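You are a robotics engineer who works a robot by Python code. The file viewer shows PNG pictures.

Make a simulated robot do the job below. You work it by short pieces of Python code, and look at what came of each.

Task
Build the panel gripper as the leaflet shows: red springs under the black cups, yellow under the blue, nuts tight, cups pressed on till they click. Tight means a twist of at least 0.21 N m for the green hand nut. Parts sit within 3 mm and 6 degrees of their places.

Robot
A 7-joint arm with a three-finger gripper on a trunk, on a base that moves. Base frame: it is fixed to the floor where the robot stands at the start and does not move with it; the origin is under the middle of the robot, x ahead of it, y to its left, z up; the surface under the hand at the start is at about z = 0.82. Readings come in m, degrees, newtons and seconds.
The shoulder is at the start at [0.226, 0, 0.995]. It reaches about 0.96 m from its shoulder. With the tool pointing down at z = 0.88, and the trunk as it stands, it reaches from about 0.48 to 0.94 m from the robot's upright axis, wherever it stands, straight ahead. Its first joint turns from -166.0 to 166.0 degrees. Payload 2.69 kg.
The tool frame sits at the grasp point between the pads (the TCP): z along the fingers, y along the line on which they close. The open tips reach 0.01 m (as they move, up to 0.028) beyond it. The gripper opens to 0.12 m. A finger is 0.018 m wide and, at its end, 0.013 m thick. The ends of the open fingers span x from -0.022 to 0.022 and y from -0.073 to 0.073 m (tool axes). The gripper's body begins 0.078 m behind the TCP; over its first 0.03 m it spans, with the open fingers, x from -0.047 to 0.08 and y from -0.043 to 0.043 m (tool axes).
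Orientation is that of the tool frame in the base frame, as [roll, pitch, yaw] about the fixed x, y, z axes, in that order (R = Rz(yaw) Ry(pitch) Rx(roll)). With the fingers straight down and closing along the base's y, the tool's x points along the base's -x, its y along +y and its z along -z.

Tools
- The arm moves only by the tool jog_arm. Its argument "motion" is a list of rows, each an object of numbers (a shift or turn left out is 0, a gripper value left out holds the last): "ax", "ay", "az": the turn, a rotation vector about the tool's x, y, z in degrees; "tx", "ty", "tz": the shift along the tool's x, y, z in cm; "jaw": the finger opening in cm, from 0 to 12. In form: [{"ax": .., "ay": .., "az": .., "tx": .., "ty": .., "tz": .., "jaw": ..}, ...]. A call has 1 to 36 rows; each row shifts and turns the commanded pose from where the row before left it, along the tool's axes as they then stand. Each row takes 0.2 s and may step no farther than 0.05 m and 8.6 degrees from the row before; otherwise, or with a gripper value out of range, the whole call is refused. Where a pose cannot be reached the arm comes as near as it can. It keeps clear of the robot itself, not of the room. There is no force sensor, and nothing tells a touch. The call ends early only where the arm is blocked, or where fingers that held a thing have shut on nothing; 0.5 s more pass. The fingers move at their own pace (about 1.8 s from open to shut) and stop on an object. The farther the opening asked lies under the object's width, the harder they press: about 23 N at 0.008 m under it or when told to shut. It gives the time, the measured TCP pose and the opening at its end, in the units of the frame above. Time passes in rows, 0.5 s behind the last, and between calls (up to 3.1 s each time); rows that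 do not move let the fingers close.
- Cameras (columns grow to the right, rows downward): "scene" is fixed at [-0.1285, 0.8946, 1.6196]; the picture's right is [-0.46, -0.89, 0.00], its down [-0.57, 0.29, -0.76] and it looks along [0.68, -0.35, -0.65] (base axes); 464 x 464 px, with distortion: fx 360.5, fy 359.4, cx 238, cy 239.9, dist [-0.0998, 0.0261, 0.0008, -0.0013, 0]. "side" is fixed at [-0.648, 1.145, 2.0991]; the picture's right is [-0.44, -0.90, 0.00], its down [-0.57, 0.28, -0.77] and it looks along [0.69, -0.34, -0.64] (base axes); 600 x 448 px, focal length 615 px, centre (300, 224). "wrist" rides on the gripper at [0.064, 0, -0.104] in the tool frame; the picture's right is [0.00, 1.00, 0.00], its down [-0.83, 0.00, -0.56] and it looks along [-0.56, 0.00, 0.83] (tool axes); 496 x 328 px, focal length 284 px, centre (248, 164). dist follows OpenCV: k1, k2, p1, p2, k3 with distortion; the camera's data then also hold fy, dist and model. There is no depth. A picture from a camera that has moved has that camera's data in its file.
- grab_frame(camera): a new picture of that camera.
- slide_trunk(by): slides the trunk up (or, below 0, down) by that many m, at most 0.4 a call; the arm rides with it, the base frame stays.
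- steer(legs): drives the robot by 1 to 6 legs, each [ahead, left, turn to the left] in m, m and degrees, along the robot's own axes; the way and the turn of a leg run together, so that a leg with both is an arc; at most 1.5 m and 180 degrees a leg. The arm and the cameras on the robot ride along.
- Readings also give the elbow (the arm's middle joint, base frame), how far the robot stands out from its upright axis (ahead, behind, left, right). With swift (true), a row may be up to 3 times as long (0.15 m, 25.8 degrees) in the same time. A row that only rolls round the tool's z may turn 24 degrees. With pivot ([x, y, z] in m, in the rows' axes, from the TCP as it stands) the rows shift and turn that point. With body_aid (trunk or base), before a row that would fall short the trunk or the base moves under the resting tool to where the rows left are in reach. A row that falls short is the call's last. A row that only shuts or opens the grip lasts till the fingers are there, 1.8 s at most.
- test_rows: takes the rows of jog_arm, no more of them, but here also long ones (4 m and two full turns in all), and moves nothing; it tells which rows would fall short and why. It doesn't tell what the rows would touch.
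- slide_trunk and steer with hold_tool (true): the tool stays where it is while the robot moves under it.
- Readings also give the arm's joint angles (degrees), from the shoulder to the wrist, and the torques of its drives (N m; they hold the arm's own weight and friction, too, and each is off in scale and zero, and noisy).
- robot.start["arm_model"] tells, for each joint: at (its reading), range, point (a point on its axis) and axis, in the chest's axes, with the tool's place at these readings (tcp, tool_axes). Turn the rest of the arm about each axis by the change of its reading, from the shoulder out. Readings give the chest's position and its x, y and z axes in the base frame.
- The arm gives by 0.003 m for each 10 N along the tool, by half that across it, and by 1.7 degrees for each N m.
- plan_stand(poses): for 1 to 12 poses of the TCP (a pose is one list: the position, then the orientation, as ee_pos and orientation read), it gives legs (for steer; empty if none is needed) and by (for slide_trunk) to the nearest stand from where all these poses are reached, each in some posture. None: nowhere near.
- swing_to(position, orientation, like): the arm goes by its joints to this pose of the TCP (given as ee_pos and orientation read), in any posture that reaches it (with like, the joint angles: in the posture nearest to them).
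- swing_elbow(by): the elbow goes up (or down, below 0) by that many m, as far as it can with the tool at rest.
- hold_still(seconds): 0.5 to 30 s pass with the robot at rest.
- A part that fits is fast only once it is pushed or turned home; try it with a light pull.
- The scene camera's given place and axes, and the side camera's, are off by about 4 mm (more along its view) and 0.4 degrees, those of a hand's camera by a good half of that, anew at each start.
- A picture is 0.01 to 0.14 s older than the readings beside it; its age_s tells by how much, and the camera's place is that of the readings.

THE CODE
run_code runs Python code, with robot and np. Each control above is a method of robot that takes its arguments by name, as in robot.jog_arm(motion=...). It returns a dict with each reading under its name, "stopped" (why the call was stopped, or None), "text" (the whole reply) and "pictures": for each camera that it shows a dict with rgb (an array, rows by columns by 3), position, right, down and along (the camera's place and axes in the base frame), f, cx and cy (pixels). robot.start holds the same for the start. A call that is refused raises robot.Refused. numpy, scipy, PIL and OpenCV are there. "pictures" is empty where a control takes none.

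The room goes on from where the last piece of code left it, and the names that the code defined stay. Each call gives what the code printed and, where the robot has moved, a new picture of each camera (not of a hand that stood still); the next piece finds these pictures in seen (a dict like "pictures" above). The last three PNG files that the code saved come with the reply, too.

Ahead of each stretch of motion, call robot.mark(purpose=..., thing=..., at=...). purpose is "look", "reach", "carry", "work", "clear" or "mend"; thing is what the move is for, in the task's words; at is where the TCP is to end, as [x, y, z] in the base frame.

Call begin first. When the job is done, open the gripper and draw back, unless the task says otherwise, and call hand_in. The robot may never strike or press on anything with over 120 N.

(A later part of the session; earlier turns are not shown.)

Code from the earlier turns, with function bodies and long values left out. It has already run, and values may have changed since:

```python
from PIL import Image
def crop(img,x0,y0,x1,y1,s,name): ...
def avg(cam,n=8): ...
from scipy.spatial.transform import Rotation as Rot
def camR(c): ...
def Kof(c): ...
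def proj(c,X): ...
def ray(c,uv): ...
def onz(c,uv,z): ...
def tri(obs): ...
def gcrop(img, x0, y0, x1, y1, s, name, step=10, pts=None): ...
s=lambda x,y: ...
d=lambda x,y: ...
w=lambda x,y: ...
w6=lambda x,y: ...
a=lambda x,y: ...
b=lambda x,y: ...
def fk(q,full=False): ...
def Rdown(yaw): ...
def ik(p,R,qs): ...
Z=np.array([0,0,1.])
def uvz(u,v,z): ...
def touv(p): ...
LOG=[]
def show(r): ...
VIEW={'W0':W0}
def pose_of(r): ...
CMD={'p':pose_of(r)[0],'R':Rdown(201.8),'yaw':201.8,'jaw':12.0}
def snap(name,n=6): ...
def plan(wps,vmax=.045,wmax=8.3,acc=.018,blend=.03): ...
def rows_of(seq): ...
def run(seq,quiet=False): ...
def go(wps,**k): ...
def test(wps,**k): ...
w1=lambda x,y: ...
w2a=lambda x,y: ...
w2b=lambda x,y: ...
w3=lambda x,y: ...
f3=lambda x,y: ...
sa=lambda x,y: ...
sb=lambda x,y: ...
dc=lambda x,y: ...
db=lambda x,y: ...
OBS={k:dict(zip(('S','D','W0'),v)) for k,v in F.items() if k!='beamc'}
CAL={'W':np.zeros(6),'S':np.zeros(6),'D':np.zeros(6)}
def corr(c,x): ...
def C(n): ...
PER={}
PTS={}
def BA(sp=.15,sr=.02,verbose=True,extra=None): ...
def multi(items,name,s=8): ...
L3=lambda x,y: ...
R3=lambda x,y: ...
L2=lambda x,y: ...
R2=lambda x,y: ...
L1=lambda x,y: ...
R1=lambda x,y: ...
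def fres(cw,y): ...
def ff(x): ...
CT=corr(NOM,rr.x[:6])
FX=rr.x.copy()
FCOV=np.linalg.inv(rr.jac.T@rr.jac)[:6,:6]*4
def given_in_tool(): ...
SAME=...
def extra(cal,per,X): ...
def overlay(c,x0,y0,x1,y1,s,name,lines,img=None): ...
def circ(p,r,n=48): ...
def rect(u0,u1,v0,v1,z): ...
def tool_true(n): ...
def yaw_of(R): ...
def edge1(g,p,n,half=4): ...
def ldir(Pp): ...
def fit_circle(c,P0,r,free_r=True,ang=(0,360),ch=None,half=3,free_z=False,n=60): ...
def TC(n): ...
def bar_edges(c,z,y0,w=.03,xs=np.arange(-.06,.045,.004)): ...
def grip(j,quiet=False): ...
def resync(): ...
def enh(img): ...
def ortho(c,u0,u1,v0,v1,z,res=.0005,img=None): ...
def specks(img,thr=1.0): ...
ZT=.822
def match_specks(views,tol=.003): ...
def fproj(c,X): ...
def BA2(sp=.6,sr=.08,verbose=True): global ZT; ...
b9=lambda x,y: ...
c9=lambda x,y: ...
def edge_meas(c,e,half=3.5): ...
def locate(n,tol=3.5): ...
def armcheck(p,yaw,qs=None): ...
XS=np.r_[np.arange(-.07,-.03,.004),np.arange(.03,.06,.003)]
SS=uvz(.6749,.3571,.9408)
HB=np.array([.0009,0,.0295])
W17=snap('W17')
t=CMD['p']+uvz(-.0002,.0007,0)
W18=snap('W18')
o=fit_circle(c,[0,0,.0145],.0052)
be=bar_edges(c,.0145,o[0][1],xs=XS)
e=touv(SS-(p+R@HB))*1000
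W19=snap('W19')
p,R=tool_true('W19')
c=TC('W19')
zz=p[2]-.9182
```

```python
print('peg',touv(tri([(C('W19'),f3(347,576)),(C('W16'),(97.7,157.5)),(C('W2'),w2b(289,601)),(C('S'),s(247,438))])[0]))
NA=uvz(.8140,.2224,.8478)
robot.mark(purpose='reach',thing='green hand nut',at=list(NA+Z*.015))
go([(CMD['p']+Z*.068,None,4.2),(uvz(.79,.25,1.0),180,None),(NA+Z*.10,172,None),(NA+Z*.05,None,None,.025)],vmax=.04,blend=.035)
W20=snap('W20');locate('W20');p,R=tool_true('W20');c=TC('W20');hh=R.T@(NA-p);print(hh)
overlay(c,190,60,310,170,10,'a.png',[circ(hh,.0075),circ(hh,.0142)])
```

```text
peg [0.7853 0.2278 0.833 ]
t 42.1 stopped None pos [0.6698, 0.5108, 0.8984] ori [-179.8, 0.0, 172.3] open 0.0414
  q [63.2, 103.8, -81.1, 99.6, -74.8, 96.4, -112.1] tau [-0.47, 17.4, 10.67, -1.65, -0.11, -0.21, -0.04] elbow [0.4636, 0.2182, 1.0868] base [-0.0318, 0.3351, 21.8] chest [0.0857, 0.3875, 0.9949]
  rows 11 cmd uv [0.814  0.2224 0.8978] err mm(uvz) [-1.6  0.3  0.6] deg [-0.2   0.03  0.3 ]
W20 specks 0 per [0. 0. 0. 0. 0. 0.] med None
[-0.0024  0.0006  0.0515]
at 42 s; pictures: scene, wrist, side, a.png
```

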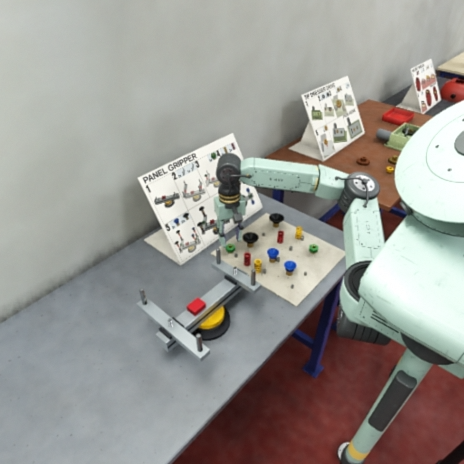

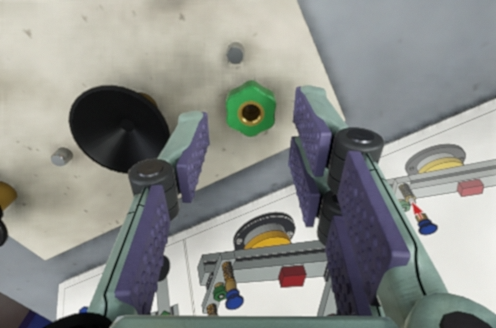

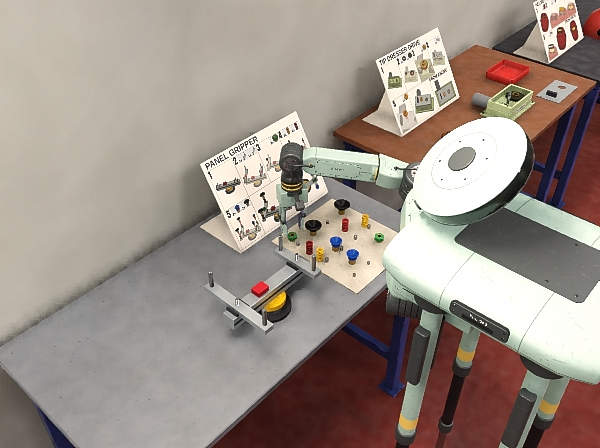

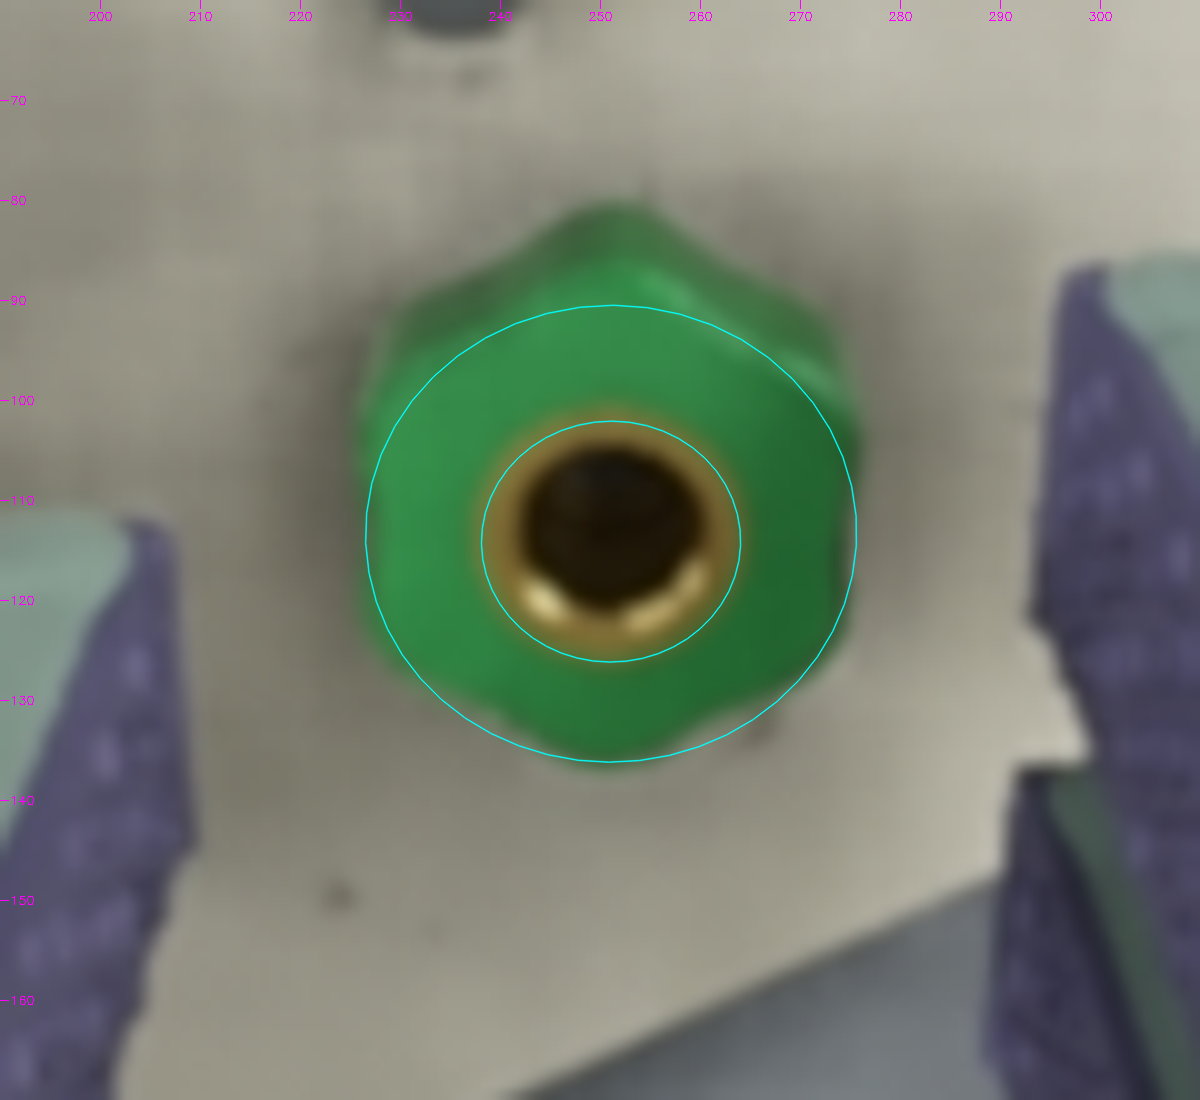

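```python
def nut_fit(n,P0,r=.0078,**k):
    return fit_circle(TC(n),P0,r,ch=(1,-1,0),**k)
o=nut_fit('W20',hh);print(o);n20=proj(TC('W20'),o[0])
t=CMD['p']+R@(o[0]-[0,0,.0125])
go([(t,None,None,.012)],acc=.008)
W21=snap('W21');p,R=tool_true('W21');hh=R.T@(NA-p);o=nut_fit('W21',hh);print(hh,o)
print(touv(tri([(C('W20'),n20),(C('W21'),proj(TC('W21'),o[0])),(C('W16'),(95.3,187.6))])[0]))
overlay(TC('W21'),190,85,310,195,10,'a.png',[circ(o[0],o[1]),circ(o[0],.0142)])
```

```text
(array([-0.002 ,  0.0005,  0.0515]), np.float64(0.007718644308660603), np.float64(0.05822609868064632))
t 43.5 stopped None pos [0.6731, 0.5118, 0.8598] ori [-179.8, 0.0, 172.3] open 0.0414
  q [63.4, 101.1, -84.3, 101.1, -78.1, 93.5, -111.7] tau [-0.52, 17.42, 10.78, -1.79, -0.11, -0.2, -0.13] elbow [0.4653, 0.2168, 1.0663] base [-0.0318, 0.3351, 21.8] chest [0.0858, 0.3875, 0.9949]
  rows 5 cmd uv [0.8159 0.2217 0.8588] err mm(uvz) [-0.1  0.7  1. ] deg [-0.2   0.03  0.3 ]
[0.0018 0.0002 0.0121] (array([0.0007, 0.0001, 0.0121]), np.float64(0.007674957616040078), np.float64(0.042718724774577777))
[0.815  0.2219 0.846 ]
at 44 s; pictures: scene, wrist, side, a.png
```

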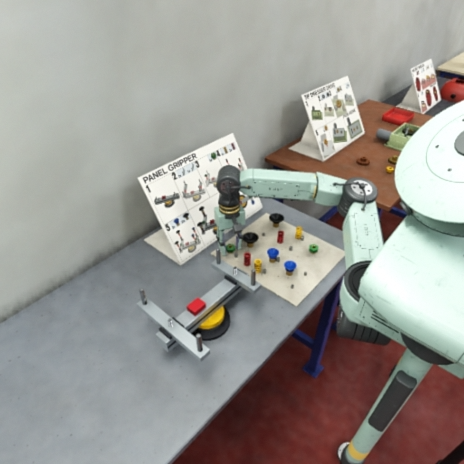

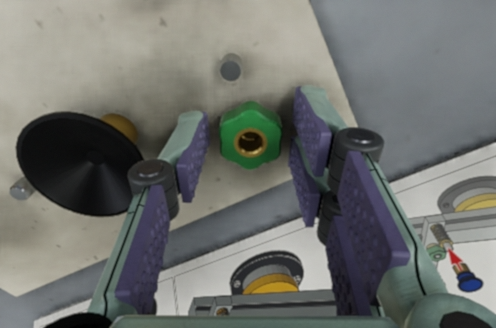

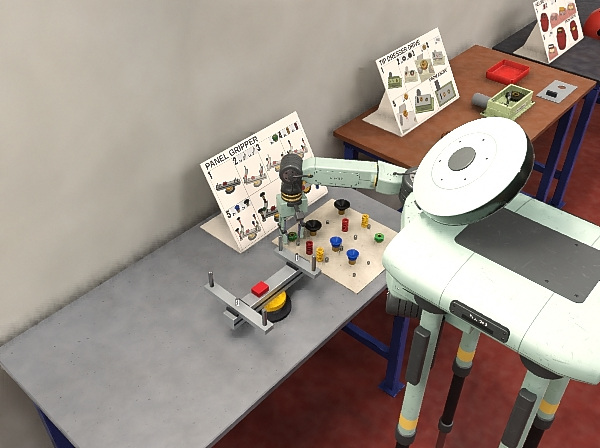

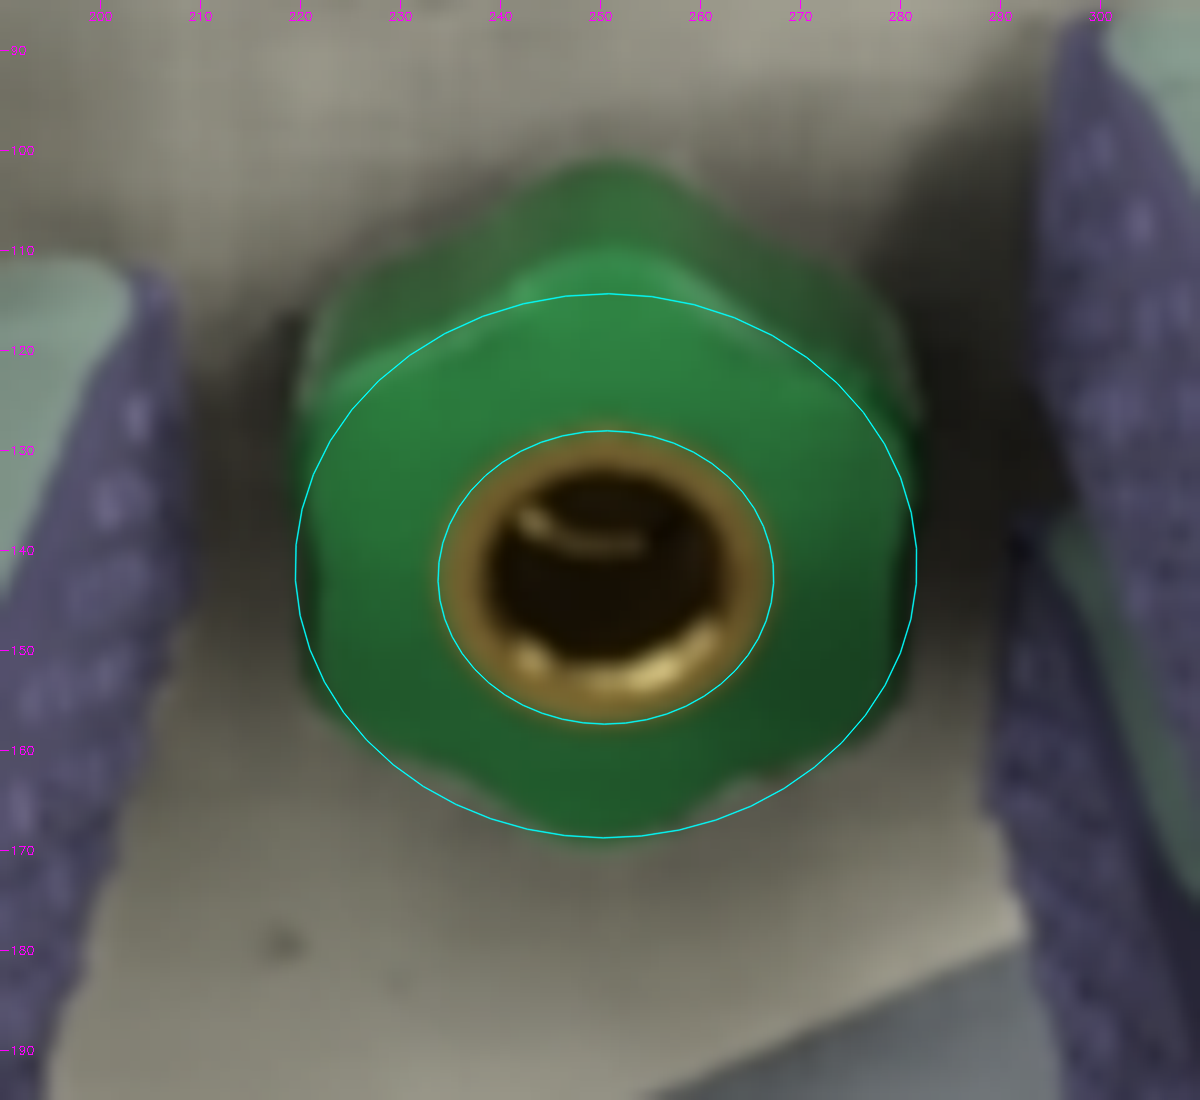

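```python
ZM=.824
def match_specks(views,tol=.003):
    for k in [k for k in OBS if k.startswith('sp')]: del OBS[k];PTS.pop(k,None)
    cl=[]
    for v in views:
        c=C(v)
        if 'sp' not in VIEW[v]: VIEW[v]['sp']=specks(c['rgb'])
        for x,y,a_ in VIEW[v]['sp']:
            X=onz(c,(x,y),ZT);q=touv(X);mat=False
            if .525<q[0]<.853 and -.025<q[1]<.265: X=onz(c,(x,y),ZM);mat=True
            elif not(.485<q[0]<1.09) or q[1]<.28 or (q[0]>.885 and q[1]<.38): continue
            if np.linalg.norm(X-c['position'])>.5: continue
            for k in cl:
                if np.linalg.norm(k['m']-X)<tol and v not in k['o']: k['X'].append(X);k['m']=np.mean(k['X'],0);k['o'][v]=(x,y);break
            else: cl.append(dict(X=[X],m=X,o={v:(x,y)},mat=mat))
    cl=[k for k in cl if len(k['o'])>1];cl.sort(key=lambda k:k['mat'])
    for i,k in enumerate(cl): n=('spm%d' if k['mat'] else 'sp%d')%i;OBS[n]=k['o'];PTS[n]=k['m']
    print(len(cl),{v:sum(v in k['o'] for k in cl) for v in views})
def BA2(sp=.7,sr=.09,verbose=True):
    global ZT,ZM
    names=list(OBS);wv=sorted({v for o in OBS.values() for v in o if v[0]=='W'},key=lambda s:int(s[1:]))
    spm=[n for n in names if n.startswith('spm')];spt=[n for n in names if n.startswith('sp') and n not in spm]
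    groups=[g_ for g_ in [SAME[0]+spm]+SAME[1:]+[spt] if any(n in OBS for n in g_)];groups+=[[n] for n in names if not any(n in g_ for g_ in groups)]
    gi=np.array([[j for j,g_ in enumerate(groups) if n in g_][0] for n in names])
    X0=np.array([PTS[n] if n in PTS else tri([(C(v),uv) for v,uv in OBS[n].items()])[0] for n in names])*1000
    z0=np.array([X0[gi==j,2].mean() for j in range(len(groups))])
    by={v:(np.array([i for i,n in enumerate(names) if v in OBS[n]]),np.array([OBS[n][v] for n in names if v in OBS[n]])) for v in wv+['S','D']}
    sg=np.array([.2 if n.startswith('sp') else .3 for n in names]);o=18+6*len(wv);N=len(names)
    G=given_in_tool();Lc=np.linalg.inv(np.linalg.cholesky(FCOV+np.diag(np.r_[[.8**2]*3,[.1**2]*3]/len(G))));Gm=G.mean(0)
    def unpack(x): return dict(W=x[:6],S=x[6:12],D=x[12:18]),{v:x[18+6*i:24+6*i] for i,v in enumerate(wv)},np.c_[x[o:o+2*N].reshape(-1,2),x[o+2*N:][gi]]/1000
    x=np.r_[CAL['W'],CAL['S'],CAL['D'],np.concatenate([PER.get(v,np.zeros(6)) for v in wv]),X0[:,:2].ravel(),z0]
    pw=1/np.r_[[2.5]*3,[.25]*3,[5]*3,[.4]*3,[5]*3,[.4]*3,np.tile(np.r_[[sp]*3,[sr]*3],len(wv))]**2
    for it in range(12):
        cal,per,X=unpack(x);H=np.eye(len(x))*1e-6;g=np.zeros(len(x));rep=[]
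        H[np.arange(o),np.arange(o)]+=pw;g[:o]+=pw*x[:o];H[:6,:6]+=Lc.T@Lc;g[:6]+=Lc.T@Lc@(x[:6]+Gm-FX[:6])
        for v,(ii,uv) in by.items():
            cx=cal[v[0]]+per.get(v,0);c=corr(VIEW[v],cx);p0=fproj(c,X[ii]);e=p0-uv;J=np.zeros((len(ii),2,len(x)))
            Jc=np.stack([(fproj(corr(VIEW[v],cx+1e-3*d_),X[ii])-p0)/1e-3 for d_ in np.eye(6)],2);k='WSD'.index(v[0])*6;J[:,:,k:k+6]=Jc
            if v in per: k=18+6*wv.index(v);J[:,:,k:k+6]=Jc
            for a_,col in enumerate((o+2*ii,o+2*ii+1,o+2*N+gi[ii])): J[np.arange(len(ii)),:,col]=(fproj(c,X[ii]+1e-6*np.eye(3)[a_])-p0)/1e-3
            w_=np.repeat(1/sg[ii]**2/(1+(np.linalg.norm(e,axis=1)/sg[ii]/2.5)**2),2);J=J.reshape(-1,len(x));H+=J.T@(J*w_[:,None]);g+=J.T@(w_*e.ravel())
            rep.append('%s n%d med %.2f per %s bad %s'%(v,len(ii),np.median(abs(e)),per.get(v,np.zeros(0)).round(2),[(names[i],ee.round(1).tolist()) for i,ee in zip(ii,e) if abs(ee).max()>.8 and not names[i].startswith('sp')]))
        x=x-np.linalg.solve(H,g)
    cal,per,X=unpack(x);CAL.update(cal);PER.update(per);PTS.update(zip(names,X));sd=np.sqrt(np.diag(np.linalg.inv(H)))
    ZT=PTS[spt[0]][2];ZM=PTS['m1'][2];print('W',cal['W'],'sd',sd[:6],'in tool',cal['W']+Gm,'FX',FX[:6],'table',ZT,'mat',ZM)
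    if verbose:
        print('\n'.join(rep))
        for n in names:
            if not n.startswith('sp'): print(n,touv(PTS[n]))
OBS['nutA']['W20']=tuple(n20);OBS['nutA']['W21']=tuple(proj(TC('W21'),o[0]))
for n in('W16','W17','W18'):
    c=C(n);OBS['nutA'][n]=tuple(proj(c,fit_circle(c,NA,.0077,ch=(1,-1,0),half=2)[0]))
for n in('W16','W17','W18','W19'):
    c=C(n)
    for k in('red1','yel1'):
        f_=fit_circle(c,PTS[k],.0062,ch=(1,0,0),half=2.5);OBS[k][n]=tuple(proj(c,f_[0]));print(n,k,touv(f_[0]),f_[1:])
OBS['studS']=dict(W16=(197,86.7),W19=f3(748,463));OBS['studL']['W12']=(170+326/4,50+421/4);OBS['studL']['W13']=(170+(978-640)/4,50+422/4);SAME.append(['studL','studS'])
OBS['bc2']['W10']=(130+1059/6,30+224/6);OBS['bc2']['W11']=(180+652/5,50+104/5);OBS['bc2']['W12']=(170+602/4,50+132/4)
WV=['W0','W2','W3','W4','W5','W6','W8','W9','W10','W11','W12','W13','W14','W15','W16','W17','W18','W19','W20','W21']
match_specks(WV,.003);BA2(verbose=False);match_specks(WV,.002);BA2()
```

```text
W16 red1 [0.7349 0.2325 0.8649] (np.float64(0.006043390671763286), np.float64(0.10731935737415917))
W16 yel1 [0.6911 0.2357 0.8655] (np.float64(0.006112129012601658), np.float64(0.07477045852560729))
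W17 red1 [0.7354 0.2318 0.8649] (np.float64(0.0059901593827701655), np.float64(0.12856094151065958))
W17 yel1 [0.6915 0.2345 0.8655] (np.float64(0.006149135451720399), np.float64(0.10307222248029727))
W18 red1 [0.7346 0.2332 0.8649] (np.float64(0.005951006241656878), np.float64(0.1556002555371649))
W18 yel1 [0.6909 0.2363 0.8655] (np.float64(0.00606651124230643), np.float64(0.09593709102156868))
W19 red1 [0.7357 0.2311 0.8649] (np.float64(0.006245614073065667), np.float64(0.11131949325726914))
W19 yel1 [0.6912 0.2338 0.8655] (np.float64(0.006155464671564933), np.float64(0.12135608397193312))
189 {'W0': 5, 'W2': 21, 'W3': 27, 'W4': 23, 'W5': 23, 'W6': 24, 'W8': 24, 'W9': 31, 'W10': 36, 'W11': 33, 'W12': 27, 'W13': 31, 'W14': 17, 'W15': 12, 'W16': 30, 'W17': 41, 'W18': 33, 'W19': 33, 'W20': 53, 'W21': 45}
W [-0.5035 -1.7874  1.0079  0.1604 -0.1204 -0.0745] sd [0.1855 0.5301 0.8071 0.0311 0.0356 0.0354] in tool [-1.1803 -2.0114  1.3586  0.2713 -0.0034 -0.2923] FX [-0.9093 -2.1194  1.6964  0.2755 -0.0464 -0.3305] table 0.8193909995142212 mat 0.8254168408048675
173 {'W0': 5, 'W2': 20, 'W3': 27, 'W4': 23, 'W5': 22, 'W6': 20, 'W8': 22, 'W9': 30, 'W10': 36, 'W11': 33, 'W12': 27, 'W13': 28, 'W14': 17, 'W15': 12, 'W16': 23, 'W17': 33, 'W18': 29, 'W19': 31, 'W20': 50, 'W21': 47}
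W [-0.5473 -1.7798  0.994   0.1668 -0.1075 -0.075 ] sd [0.1854 0.5301 0.8071 0.0311 0.0356 0.0354] in tool [-1.2241 -2.0038  1.3447  0.2777  0.0095 -0.2928] FX [-0.9093 -2.1194  1.6964  0.2755 -0.0464 -0.3305] table 0.8193661501399861 mat 0.8255996757006159
W0 n19 med 0.11 per [-0.17  0.17  0.14 -0.01 -0.06  0.07] bad []
W1 n15 med 0.29 per [-0.47  0.02 -0.17  0.02  0.03 -0.06] bad [('r2', [-1.5, 0.6])]
W2 n40 med 0.10 per [-0.22  0.08 -0.28  0.03 -0.04  0.08] bad []
W3 n34 med 0.13 per [-0.72 -0.25 -0.21  0.1  -0.13 -0.25] bad [('Lp2top', [-1.0, -1.4])]
W4 n24 med 0.07 per [ 0.04 -1.14 -0.33 -0.08  0.04 -0.02] bad []
W5 n28 med 0.09 per [-0.21  0.18 -1.42 -0.05  0.01  0.  ] bad [('red1', [0.7, 1.2])]
W6 n20 med 0.13 per [ 0.38 -0.09  0.16 -0.13 -0.07  0.05] bad []
W8 n22 med 0.10 per [-0.7  -0.04  0.62  0.09  0.04 -0.02] bad []
W9 n42 med 0.11 per [ 0.05  0.26  1.16 -0.04  0.06  0.02] bad []
W10 n37 med 0.10 per [-0.75 -0.96  0.92  0.08  0.06 -0.04] bad []
W11 n34 med 0.06 per [ 0.93  0.82  0.64 -0.08 -0.03  0.05] bad []
W12 n29 med 0.06 per [ 0.   -0.01  0.64  0.15 -0.02 -0.  ] bad []
W13 n29 med 0.07 per [ 0.55 -0.18 -0.2  -0.06  0.08  0.07] bad []
W14 n17 med 0.07 per [-0.55  0.19 -0.54  0.04 -0.1   0.06] bad []
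W15 n12 med 0.07 per [-0.63 -0.11 -0.16 -0.06  0.03  0.03] bad []
W16 n27 med 0.17 per [-1.3   1.39 -0.75  0.02 -0.04  0.09] bad []
W17 n36 med 0.17 per [-0.46 -0.56  0.23 -0.02 -0.02  0.08] bad []
W18 n32 med 0.19 per [ 0.2   0.85 -1.63  0.02  0.04 -0.  ] bad []
W19 n34 med 0.17 per [ 0.83 -0.64  0.82 -0.04 -0.05 -0.02] bad []
W20 n51 med 0.13 per [ 0.22  0.21  0.8  -0.05  0.06 -0.01] bad []
W21 n48 med 0.07 per [ 0.12 -0.64 -0.71  0.09  0.07 -0.08] bad []
S n29 med 0.14 per [] bad [('r2', [-0.0, -0.9])]
D n28 med 0.11 per [] bad []
m1 [0.8586 0.271  0.8256]
m2 [0.5196 0.2724 0.8256]
m3 [ 0.5197 -0.0281  0.8256]
m4 [ 0.8585 -0.0291  0.8256]
nutA [0.8148 0.2222 0.8467]
nutB [0.6075 0.0454 0.8467]
blk1 [0.7837 0.1572 0.8624]
blk2 [0.7827 0.0132 0.8624]
blu1 [0.6838 0.1675 0.8628]
blu2 [0.6092 0.1801 0.8628]
red1 [0.7351 0.2321 0.8649]
red2 [0.7209 0.074  0.8649]
yel1 [0.6914 0.2346 0.865 ]
yel2 [0.6867 0.0154 0.865 ]
Lhole [0.9118 0.6066 0.8351]
Shole [0.9423 0.4298 0.8351]
Lc2 [0.8839 0.4929 0.8351]
Lc1 [0.9089 0.7237 0.8351]
Sc2 [0.8647 0.4475 0.8351]
Sc3 [0.8637 0.4168 0.8351]
Sc1 [1.0213 0.4421 0.8351]
Lp2top [0.8997 0.507  0.8874]
Sp2top [0.8802 0.4312 0.8874]
studL [0.6762 0.5864 0.9406]
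bc1 [0.6952 0.6209 0.9022]
bc2 [0.657  0.6208 0.9022]
r1 [0.6901 0.5224 0.9198]
r2 [0.6614 0.5227 0.9198]
r3 [0.6614 0.4841 0.9198]
r4 [0.6903 0.4834 0.9198]
rb1 [0.6565 0.5633 0.9108]
rb2 [0.6964 0.5629 0.9108]
rb3 [0.6566 0.5705 0.9022]
studS [0.675  0.3568 0.9406]
at 44 s; pictures: none, as the robot has not moved
```

```python
p,R=tool_true('W21');hh=R.T@(PTS['nutA']-p);o=nut_fit('W21',hh);print(hh,o);RN=o[1]
SL=PTS['studL'].copy();SS=PTS['studS'].copy()
t=CMD['p']+R@np.array([o[0][0],o[0][1],0]) if np.hypot(*o[0][:2])>.0005 else CMD['p']
run([(t,CMD['yaw'],0.),(t,CMD['yaw'],0.)])
W22=snap('W22');o=nut_fit('W22',hh);print(o)
armcheck(SS+Z*.03,252)
wp=[(t+Z*.10,185,None),(uvz(.73,.29,1.012),225,None),(SS+Z*.072,252,None),(SS+Z*.052,None,None,.015)]
test(wp,blend=.04)
```

```text
[-0.0001  0.0002  0.0137] (array([-0.0002,  0.0001,  0.0137]), np.float64(0.007781852405875434), np.float64(0.04527153001709309))
t 44.5 stopped None pos [0.6733, 0.5118, 0.8597] ori [-179.8, 0.0, 172.3] open 0.0309
  q [63.4, 101.1, -84.3, 101.1, -78.1, 93.5, -111.7] tau [-0.44, 18.19, 11.08, -1.54, -0.05, -0.07, -0.11] elbow [0.4653, 0.2168, 1.0663] base [-0.0318, 0.3351, 21.8] chest [0.0858, 0.3875, 0.9949]
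  rows 2 cmd uv [0.8159 0.2217 0.8588] err mm(uvz) [0.1 0.7 0.9] deg [-0.2   0.03  0.3 ]
(array([0.    , 0.0005, 0.0137]), np.float64(0.00781403025700154), np.float64(0.044015583641856745))
[  58.  101.  -60.  122.  -64.  108. -159.] 0.0 elbow [0.5378 0.047  1.0793] wrist [0.675  0.3568 1.206 ]
13 every row is in reach
at 45 s; pictures: scene, wrist, side
```

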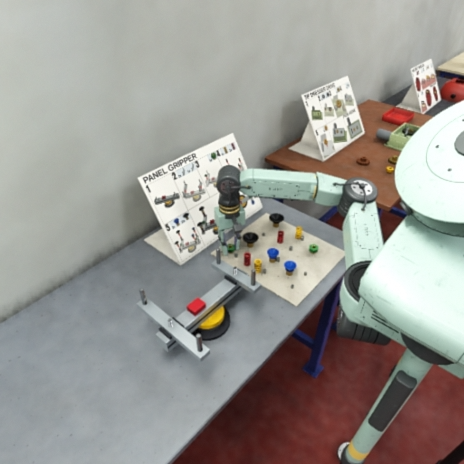

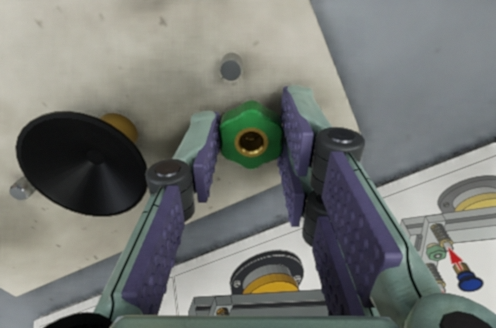

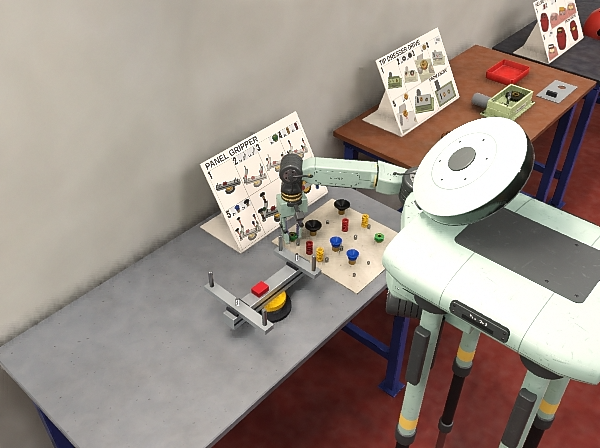

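```python
robot.mark(purpose='carry',thing='green hand nut',at=list(SS+Z*.03))
go([(t+Z*.12,185,None),(uvz(.74,.28,1.015),220,None),(SS+Z*.075,252,None),(SS+Z*.040,None,None,.015)],vmax=.035,acc=.012,blend=.04)
W23=snap('W23');locate('W23');p,R=tool_true('W23');o=nut_fit('W23',hh);print(o)
NB=np.array([o[0][0],o[0][1],.0348]);print('stud-nut',touv(SS-(p+R@NB))*1000,yaw_of(R))
c=C('W23');G3=(.33,.33,.33)
ED3={'barl':[1,.3418,.9175,(.61,.64),G3],'barr':[1,.3718,.9175,(.61,.63),G3],'bnear':[0,.6555,.9022,(.40,.45),G3],'bend':[1,.3228,.9022,(.66,.69),G3]}
overlay(c,100,0,400,250,4,'a.png',[circ(SS,.0042),rect(.675-.078,.675+.078,.3418,.3718,.9175),rect(.6555,.695,.3228,.62,.9022)])
```

```text
t 48.2 stopped None pos [0.4906, 0.5822, 0.9822] ori [-179.8, 0.0, -108.2] open 0.0309
  q [58.1, 103.1, -60.1, 121.1, -62.3, 107.5, -159.3] tau [-0.24, 14.17, 9.07, -3.48, -0.12, -0.1, -0.07] elbow [0.4771, 0.243, 1.0938] base [-0.0318, 0.3351, 21.8] chest [0.0856, 0.3877, 0.9956]
  rows 16 cmd uv [0.675  0.3568 0.9806] err mm(uvz) [-2.1 -0.8  1.6] deg [-0.06 -0.19 -0.2 ]
W23 specks 20 per [ 0.33  1.11 -0.07  0.07  0.07  0.06] med 0.19
(array([0.0001, 0.0005, 0.0137]), np.float64(0.007863272311480481), np.float64(0.04520889920379186))
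stud-nut [ 1.2125  1.0549 -7.404 ] 251.8953892407486
at 48 s; pictures: scene, wrist, side, a.png
```

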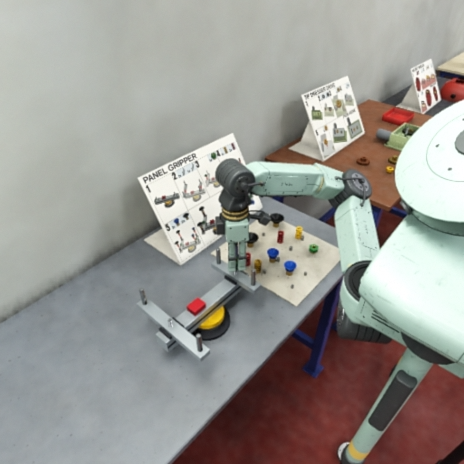

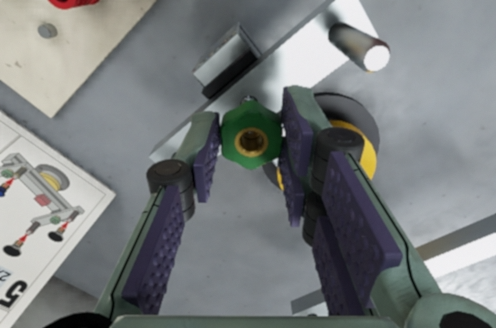

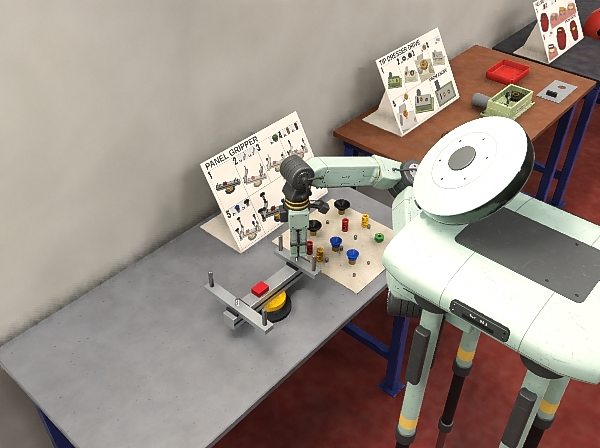

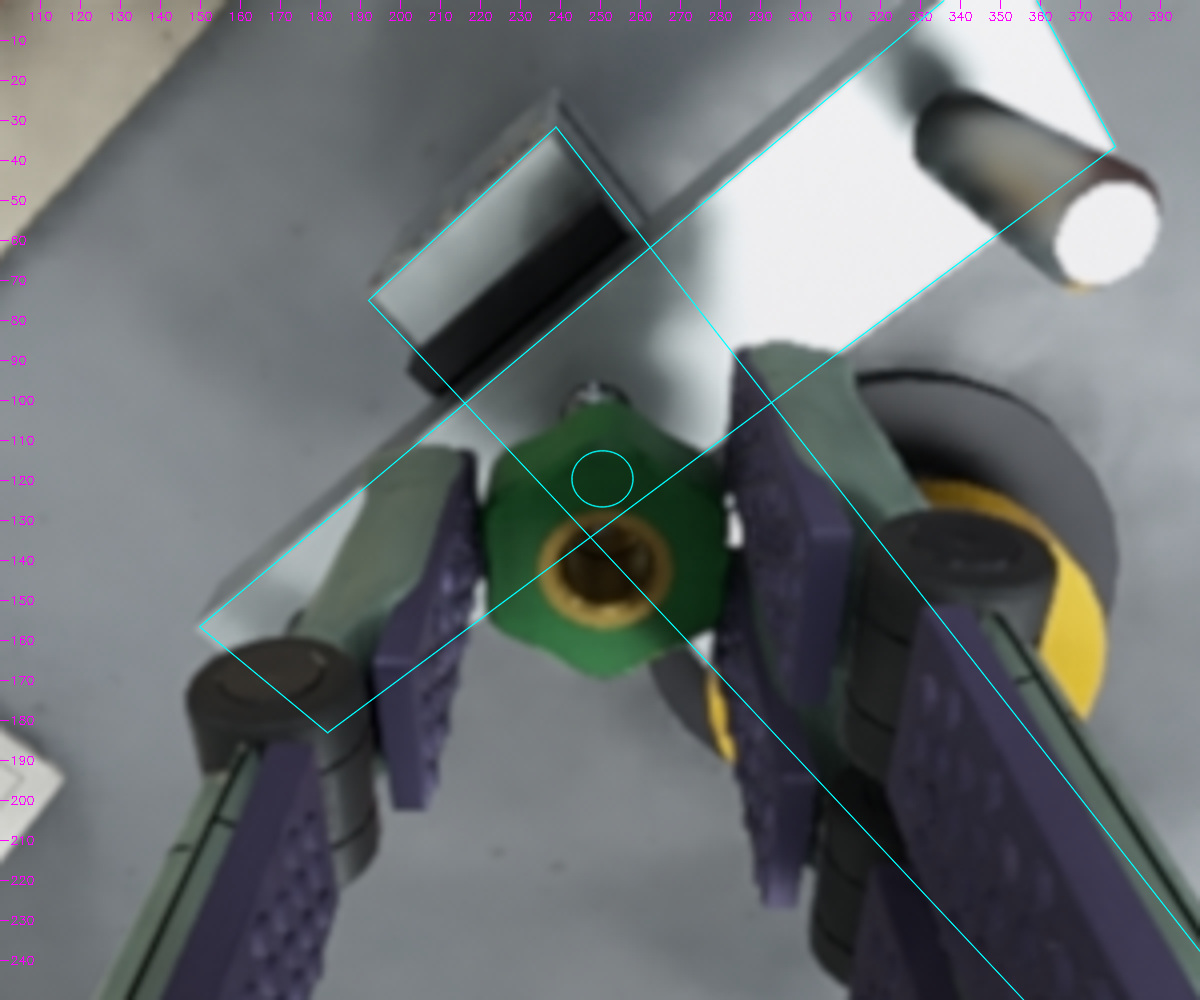

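```python
NV=[24]
def look(nfr=4):
    n='W%d'%NV[0];NV[0]+=1;snap(n,nfr);locate(n);return n
def nutstate(n,S):
    p,R=tool_true(n);o=fit_circle(TC(n),NT,RN,ch=(1,-1,0),free_r=True)
    # keep x as held, read z from the row
    r_=ray(TC(n),proj(TC(n),o[0]));zz=(CT['position']+r_*(NT[0]-CT['position'][0])/r_[0])[2]
    print(n,'nut in tool',(o[0]*1000).round(2),'r',round(o[1]*1000,2),'z if x same',round(zz*1000,2),'| stud-nutbottom',(touv(S-(p+R@(NT+[0,0,.0211])))*1000).round(2),'tool-cmd',(touv(p-CMD['p'])*1000).round(2),'yaw err',round((yaw_of(R)-CMD['yaw']+180)%360-180,2))
NT=np.array([.0001,.0005,.0137])
t=CMD['p']+uvz(.0012,.00105,0)
run([(t-Z*z,CMD['yaw'],0.) for z in(.002,.004,.005)])
n=look();nutstate(n,SS)
p,R=tool_true(n);e=SS-(p+R@NB);t=CMD['p']+e*[1,1,0]*.8
run([(t+Z*z,CMD['yaw'],0.) for z in np.linspace(0,e[2]-.004,5)[1:]])
n=look();nutstate(n,SS)
```

```text
t 49.0 stopped None pos [0.4941, 0.5853, 0.9777] ori [-179.8, -0.1, -108.2] open 0.0309
  q [57.9, 102.7, -60.7, 121.4, -63.0, 107.1, -159.2] tau [-0.97, 13.85, 9.05, -3.87, -0.06, -0.06, -0.06] elbow [0.4782, 0.2453, 1.094] base [-0.0318, 0.3351, 21.8] chest [0.0856, 0.3877, 0.9956]
  rows 3 cmd uv [0.6762 0.3578 0.9756] err mm(uvz) [ 1.1 -0.3  2.1] deg [-0.16 -0.16 -0.2 ]
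W24 specks 19 per [-0.91  0.25 -1.06  0.12 -0.05  0.08] med 0.22
W24 nut in tool [ 0.11  0.5  13.7 ] r 7.87 z if x same 13.72 | stud-nutbottom [-0.44 -0.5  -2.24] tool-cmd [-0.29 -0.72  2.04] yaw err -0.16
t 50.1 stopped None pos [0.4924, 0.5843, 0.9701] ori [-179.8, -0.1, -108.2] open 0.0309
  q [58.2, 102.1, -61.3, 122.1, -63.6, 106.7, -159.1] tau [-0.38, 13.5, 9.08, -2.99, -0.01, -0.17, -0.08] elbow [0.4783, 0.2435, 1.0896] base [-0.0318, 0.3351, 21.8] chest [0.0856, 0.3877, 0.9956]
  rows 4 cmd uv [0.6759 0.3574 0.9694] err mm(uvz) [-0.5 -0.1  0.7] deg [-0.16 -0.16 -0.2 ]
W25 specks 22 per [-0.66  0.79  0.07  0.01 -0.01 -0.03] med 0.35
W25 nut in tool [ 0.12  0.51 13.7 ] r 7.88 z if x same 13.74 | stud-nutbottom [0.44 0.2  4.16] tool-cmd [-0.81 -1.05  1.88] yaw err -0.15
at 50 s; pictures: scene, wrist, side
```

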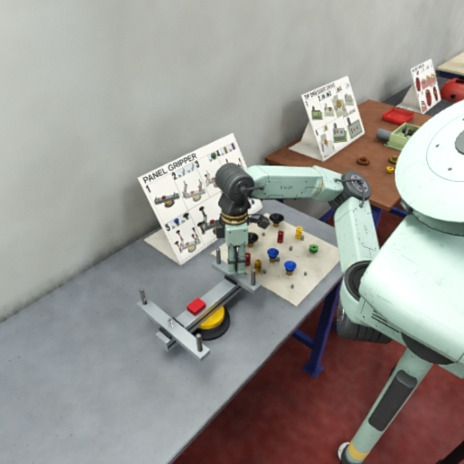

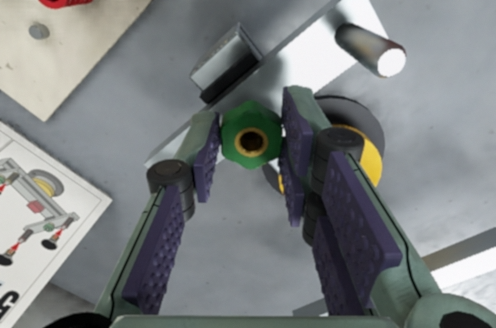

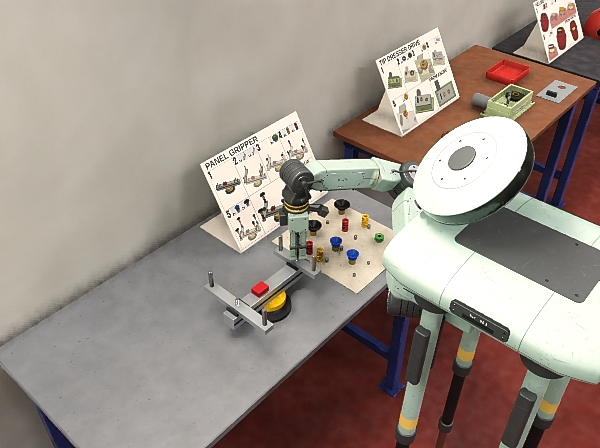

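```python
def jac(l):
    A=np.array(l['chest axes']);p,R,pts,axs=fk(np.array(l['joint angles']),True);return np.cross(axs,p-pts)@A,axs@A
def force(ref,l=None):
    l=l or LOG[-1];J,_=jac(l);dt=np.array(l['joint torques'])-ref;w_=1/np.array([.4,.4,.4,.35,.12,.12,.1])
    return touv(np.linalg.lstsq(-J*w_[:,None],dt*w_,rcond=None)[0]).round(1)
TREF=np.mean([l['joint torques'] for l in LOG[-3:]],0)
for i in range(4):
    t=CMD['p']+(uvz(.0002,.0001,0) if i==0 else 0)
    run([(t-Z*z,CMD['yaw'],0.) for z in(.0015,.003)],True);n=look();nutstate(n,SS);f_=force(TREF);print('F',f_,LOG[-1]['joint torques'])
    if f_[2]>3.5 or (tool_true(n)[0]-CMD['p'])[2]>.0032: break
gcrop(VIEW[n]['rgb'],190,85,310,195,6,'a.png')
```

```text
W26 specks 21 per [-0.98 -0.22  0.09  0.05  0.    0.02] med 0.17
W26 nut in tool [ 0.13  0.51 13.7 ] r 7.88 z if x same 13.75 | stud-nutbottom [0.03 0.43 6.03] tool-cmd [-0.63 -1.29  3.02] yaw err -0.12
F [ 1.9 -2.3  2.6] [-0.82, 13.12, 8.62, -2.36, 0.54, -0.54, -0.06]
W27 specks 21 per [-0.17  1.67  0.14 -0.1  -0.   -0.04] med 0.22
W27 nut in tool [ 0.13  0.49 13.7 ] r 7.86 z if x same 13.75 | stud-nutbottom [ 0.29  0.09 10.18] tool-cmd [-0.91 -1.04  1.86] yaw err -0.11
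F [-0.1 -0.3  1.2] [-0.41, 13.35, 8.85, -3.35, -0.03, -0.21, -0.05]
W28 specks 19 per [-0.59  0.89  0.63  0.   -0.03  0.01] med 0.23
W28 nut in tool [ 0.1   0.53 13.7 ] r 7.87 z if x same 13.71 | stud-nutbottom [ 0.57 -0.12 12.83] tool-cmd [-1.23 -0.78  2.21] yaw err -0.15
F [ 1.7 -2.2  0.1] [-1.38, 14.45, 9.02, -2.53, 0.43, -0.49, -0.04]
W29 specks 18 per [-0.49 -0.54  0.2  -0.01 -0.11  0.03] med 0.25
W29 nut in tool [ 0.13  0.45 13.7 ] r 7.85 z if x same 13.76 | stud-nutbottom [ 0.04  0.36 15.37] tool-cmd [-0.68 -1.21  2.68] yaw err -0.17
F [ 2.7 -3.   4.7] [-1.71, 12.78, 7.96, -1.78, 0.72, -0.55, -0.06]
at 53 s; pictures: scene, wrist, side, a.png
```

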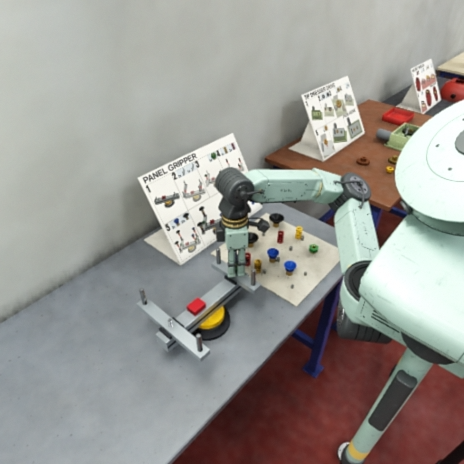

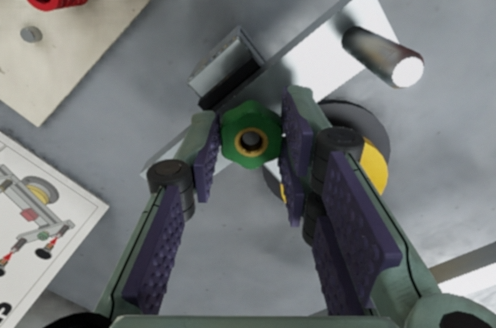

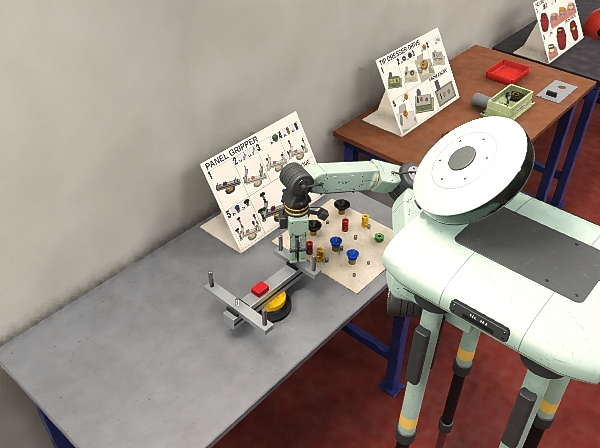

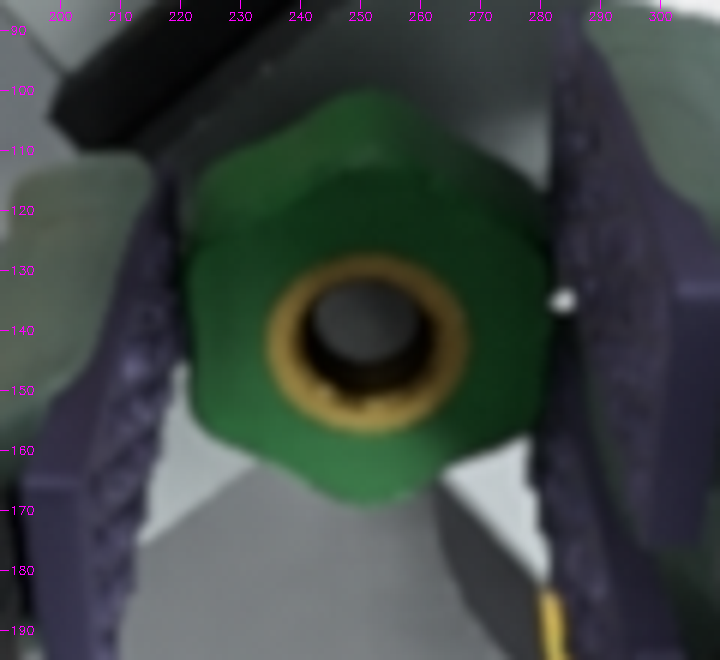

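```python
t=CMD['p']+uvz(.0004,-.00045,0)
run([(t-Z*z,CMD['yaw'],0.) for z in(.001,.002,.003,.004)],True);n=look();nutstate(n,SS);f_=force(TREF);print('F',f_,LOG[-1]['joint torques'])
```

```text
W30 specks 16 per [-0.46 -0.52 -0.25 -0.05 -0.11  0.05] med 0.31
W30 nut in tool [ 0.14  0.47 13.7 ] r 7.88 z if x same 13.77 | stud-nutbottom [ 0.18  0.46 15.01] tool-cmd [-1.23 -0.9   7.04] yaw err -0.18
F [-1.2 -2.9 12.6] [-1.59, 12.23, 5.21, -1.82, -0.09, -0.86, -0.08]
at 54 s; pictures: scene, wrist, side
```

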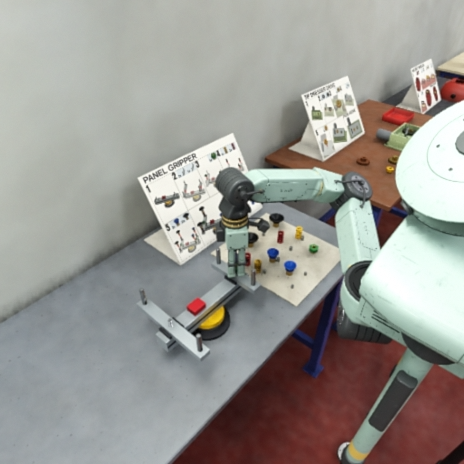

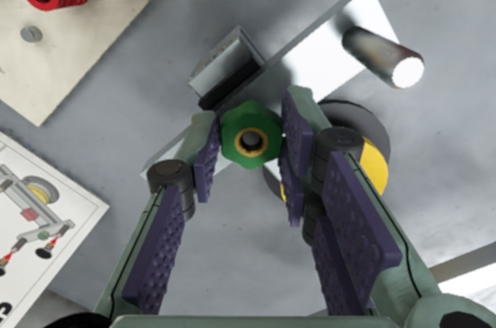

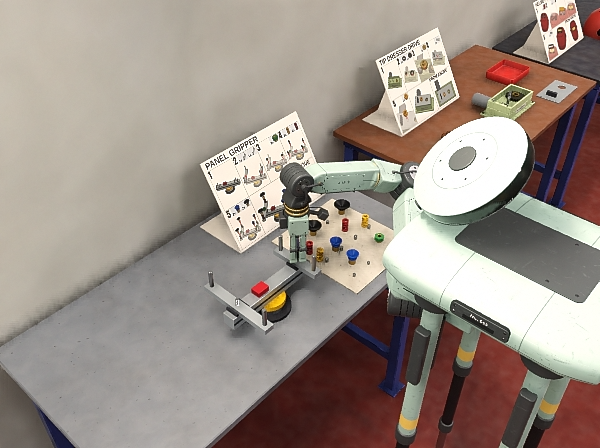

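```python
def roll(deg,step=20,piv=None,quiet=True,jaw=None):
    """deg>0 = clockwise from above"""
    n=max(1,int(np.ceil(abs(deg)/step)));rows=[dict(az=deg/n) for i in range(n)]
    kw={} if piv is None else dict(pivot=[float(piv[0]),float(piv[1]),0.])
    r=robot.jog_arm(motion=rows,**kw);R0=CMD['R'];R1=R0@Rot.from_euler('z',deg,degrees=True).as_matrix()
    if piv is not None: pv=np.array([piv[0],piv[1],0]);CMD['p']=CMD['p']+R0@pv-R1@pv
    CMD.update(R=R1,yaw=CMD['yaw']-deg);LOG.append({k:v for k,v in r.items() if k!='pictures'})
    print('roll',deg,'q7',r['joint angles'][6],'tau',r['joint torques'],'open',r['opening'],'stopped',r['stopped'])
    if r['stopped']: print(r['text']);raise RuntimeError('stopped')
    return r
robot.mark(purpose='work',thing='green hand nut',at=list(SS+Z*.0117))
roll(140,piv=NT);n=look();nutstate(n,SS);print(force(TREF))
gcrop(VIEW[n]['rgb'],190,85,310,195,6,'a.png')
```

```text
roll 140 q7 -24.0 tau [-1.05, 11.88, 6.17, -2.66, -0.17, -1.01, -0.06] open 0.0309 stopped None
W31 specks 17 per [ 0.51  1.07 -0.47  0.16  0.08 -0.31] med 0.24
W31 nut in tool [-0.09  0.51 13.7 ] r 7.85 z if x same 13.36 | stud-nutbottom [-0.99  0.19 15.86] tool-cmd [-0.01 -0.79  6.19] yaw err 0.25
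[-2.3 -3.  10.4]
at 56 s; pictures: scene, wrist, side, a.png
```

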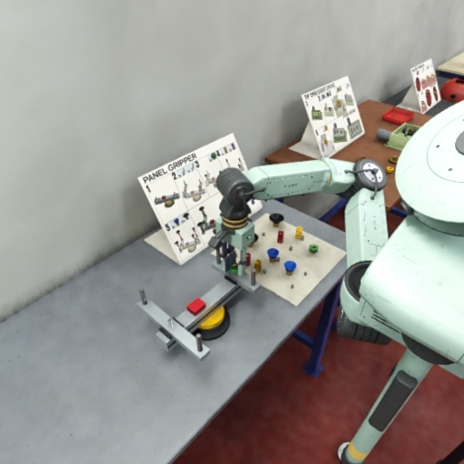

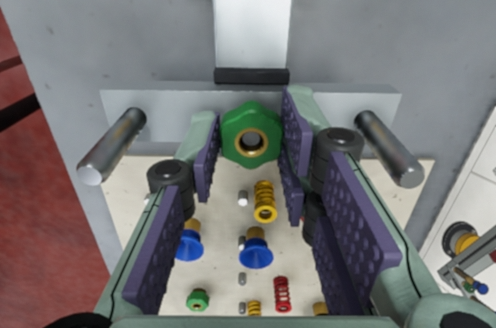

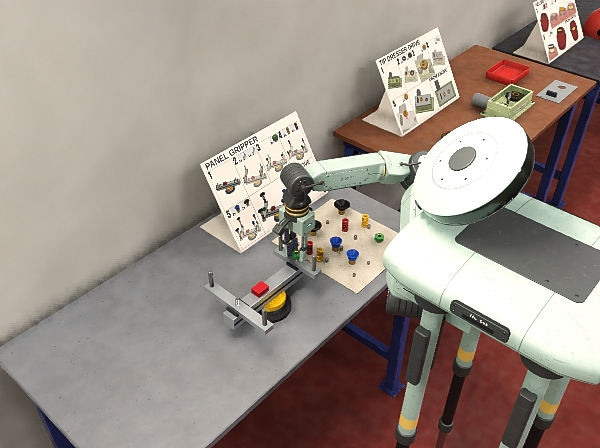

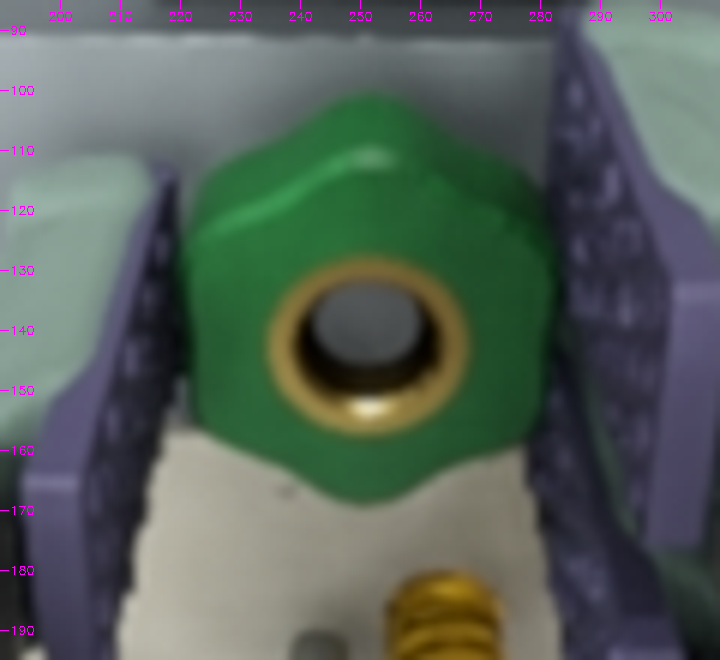

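```python
def studrow(n):
    g=VIEW[n]['rgb'].astype(float)[...,2];o=fit_circle(TC(n),NT,RN,ch=(1,-1,0));cu=proj(TC(n),o[0])
    pr=g[:,int(cu[0])-2:int(cu[0])+3].mean(1);rows=np.arange(int(cu[1])-2,int(cu[1])+12);d_=pr[rows]-pr[rows+1];i=d_.argmax();i=min(max(i,1),len(d_)-2)
    off=.5*(d_[i-1]-d_[i+1])/(d_[i-1]-2*d_[i]+d_[i+1]);return round(rows[i]+1+off-cu[1],2)
roll(180,step=23,piv=NT);n=look();nutstate(n,SS);print(force(TREF),LOG[-1]['joint angles'])
print([studrow(k) for k in('W29','W30','W31',n)])
gcrop(VIEW[n]['rgb'],190,85,310,195,6,'a.png')
```

```text
roll 180 q7 153.8 tau [-1.11, 11.27, 6.31, -2.98, -0.18, -1.27, -0.08] open 0.0309 stopped None
W32 specks 16 per [-0.39 -0.3   0.43  0.08  0.18 -0.45] med 0.18
W32 nut in tool [-0.02  0.57 13.7 ] r 8.11 z if x same 13.49 | stud-nutbottom [ 0.29  0.42 16.97] tool-cmd [-1.28 -0.79  5.07] yaw err 0.47
[-3.1 -3.7 10.7] [64.5, 114.6, -68.6, 122.9, -57.9, 93.3, 153.8]
[np.float64(2.43), np.float64(2.48), np.float64(11.18), np.float64(4.18)]
at 58 s; pictures: scene, wrist, side, a.png
```

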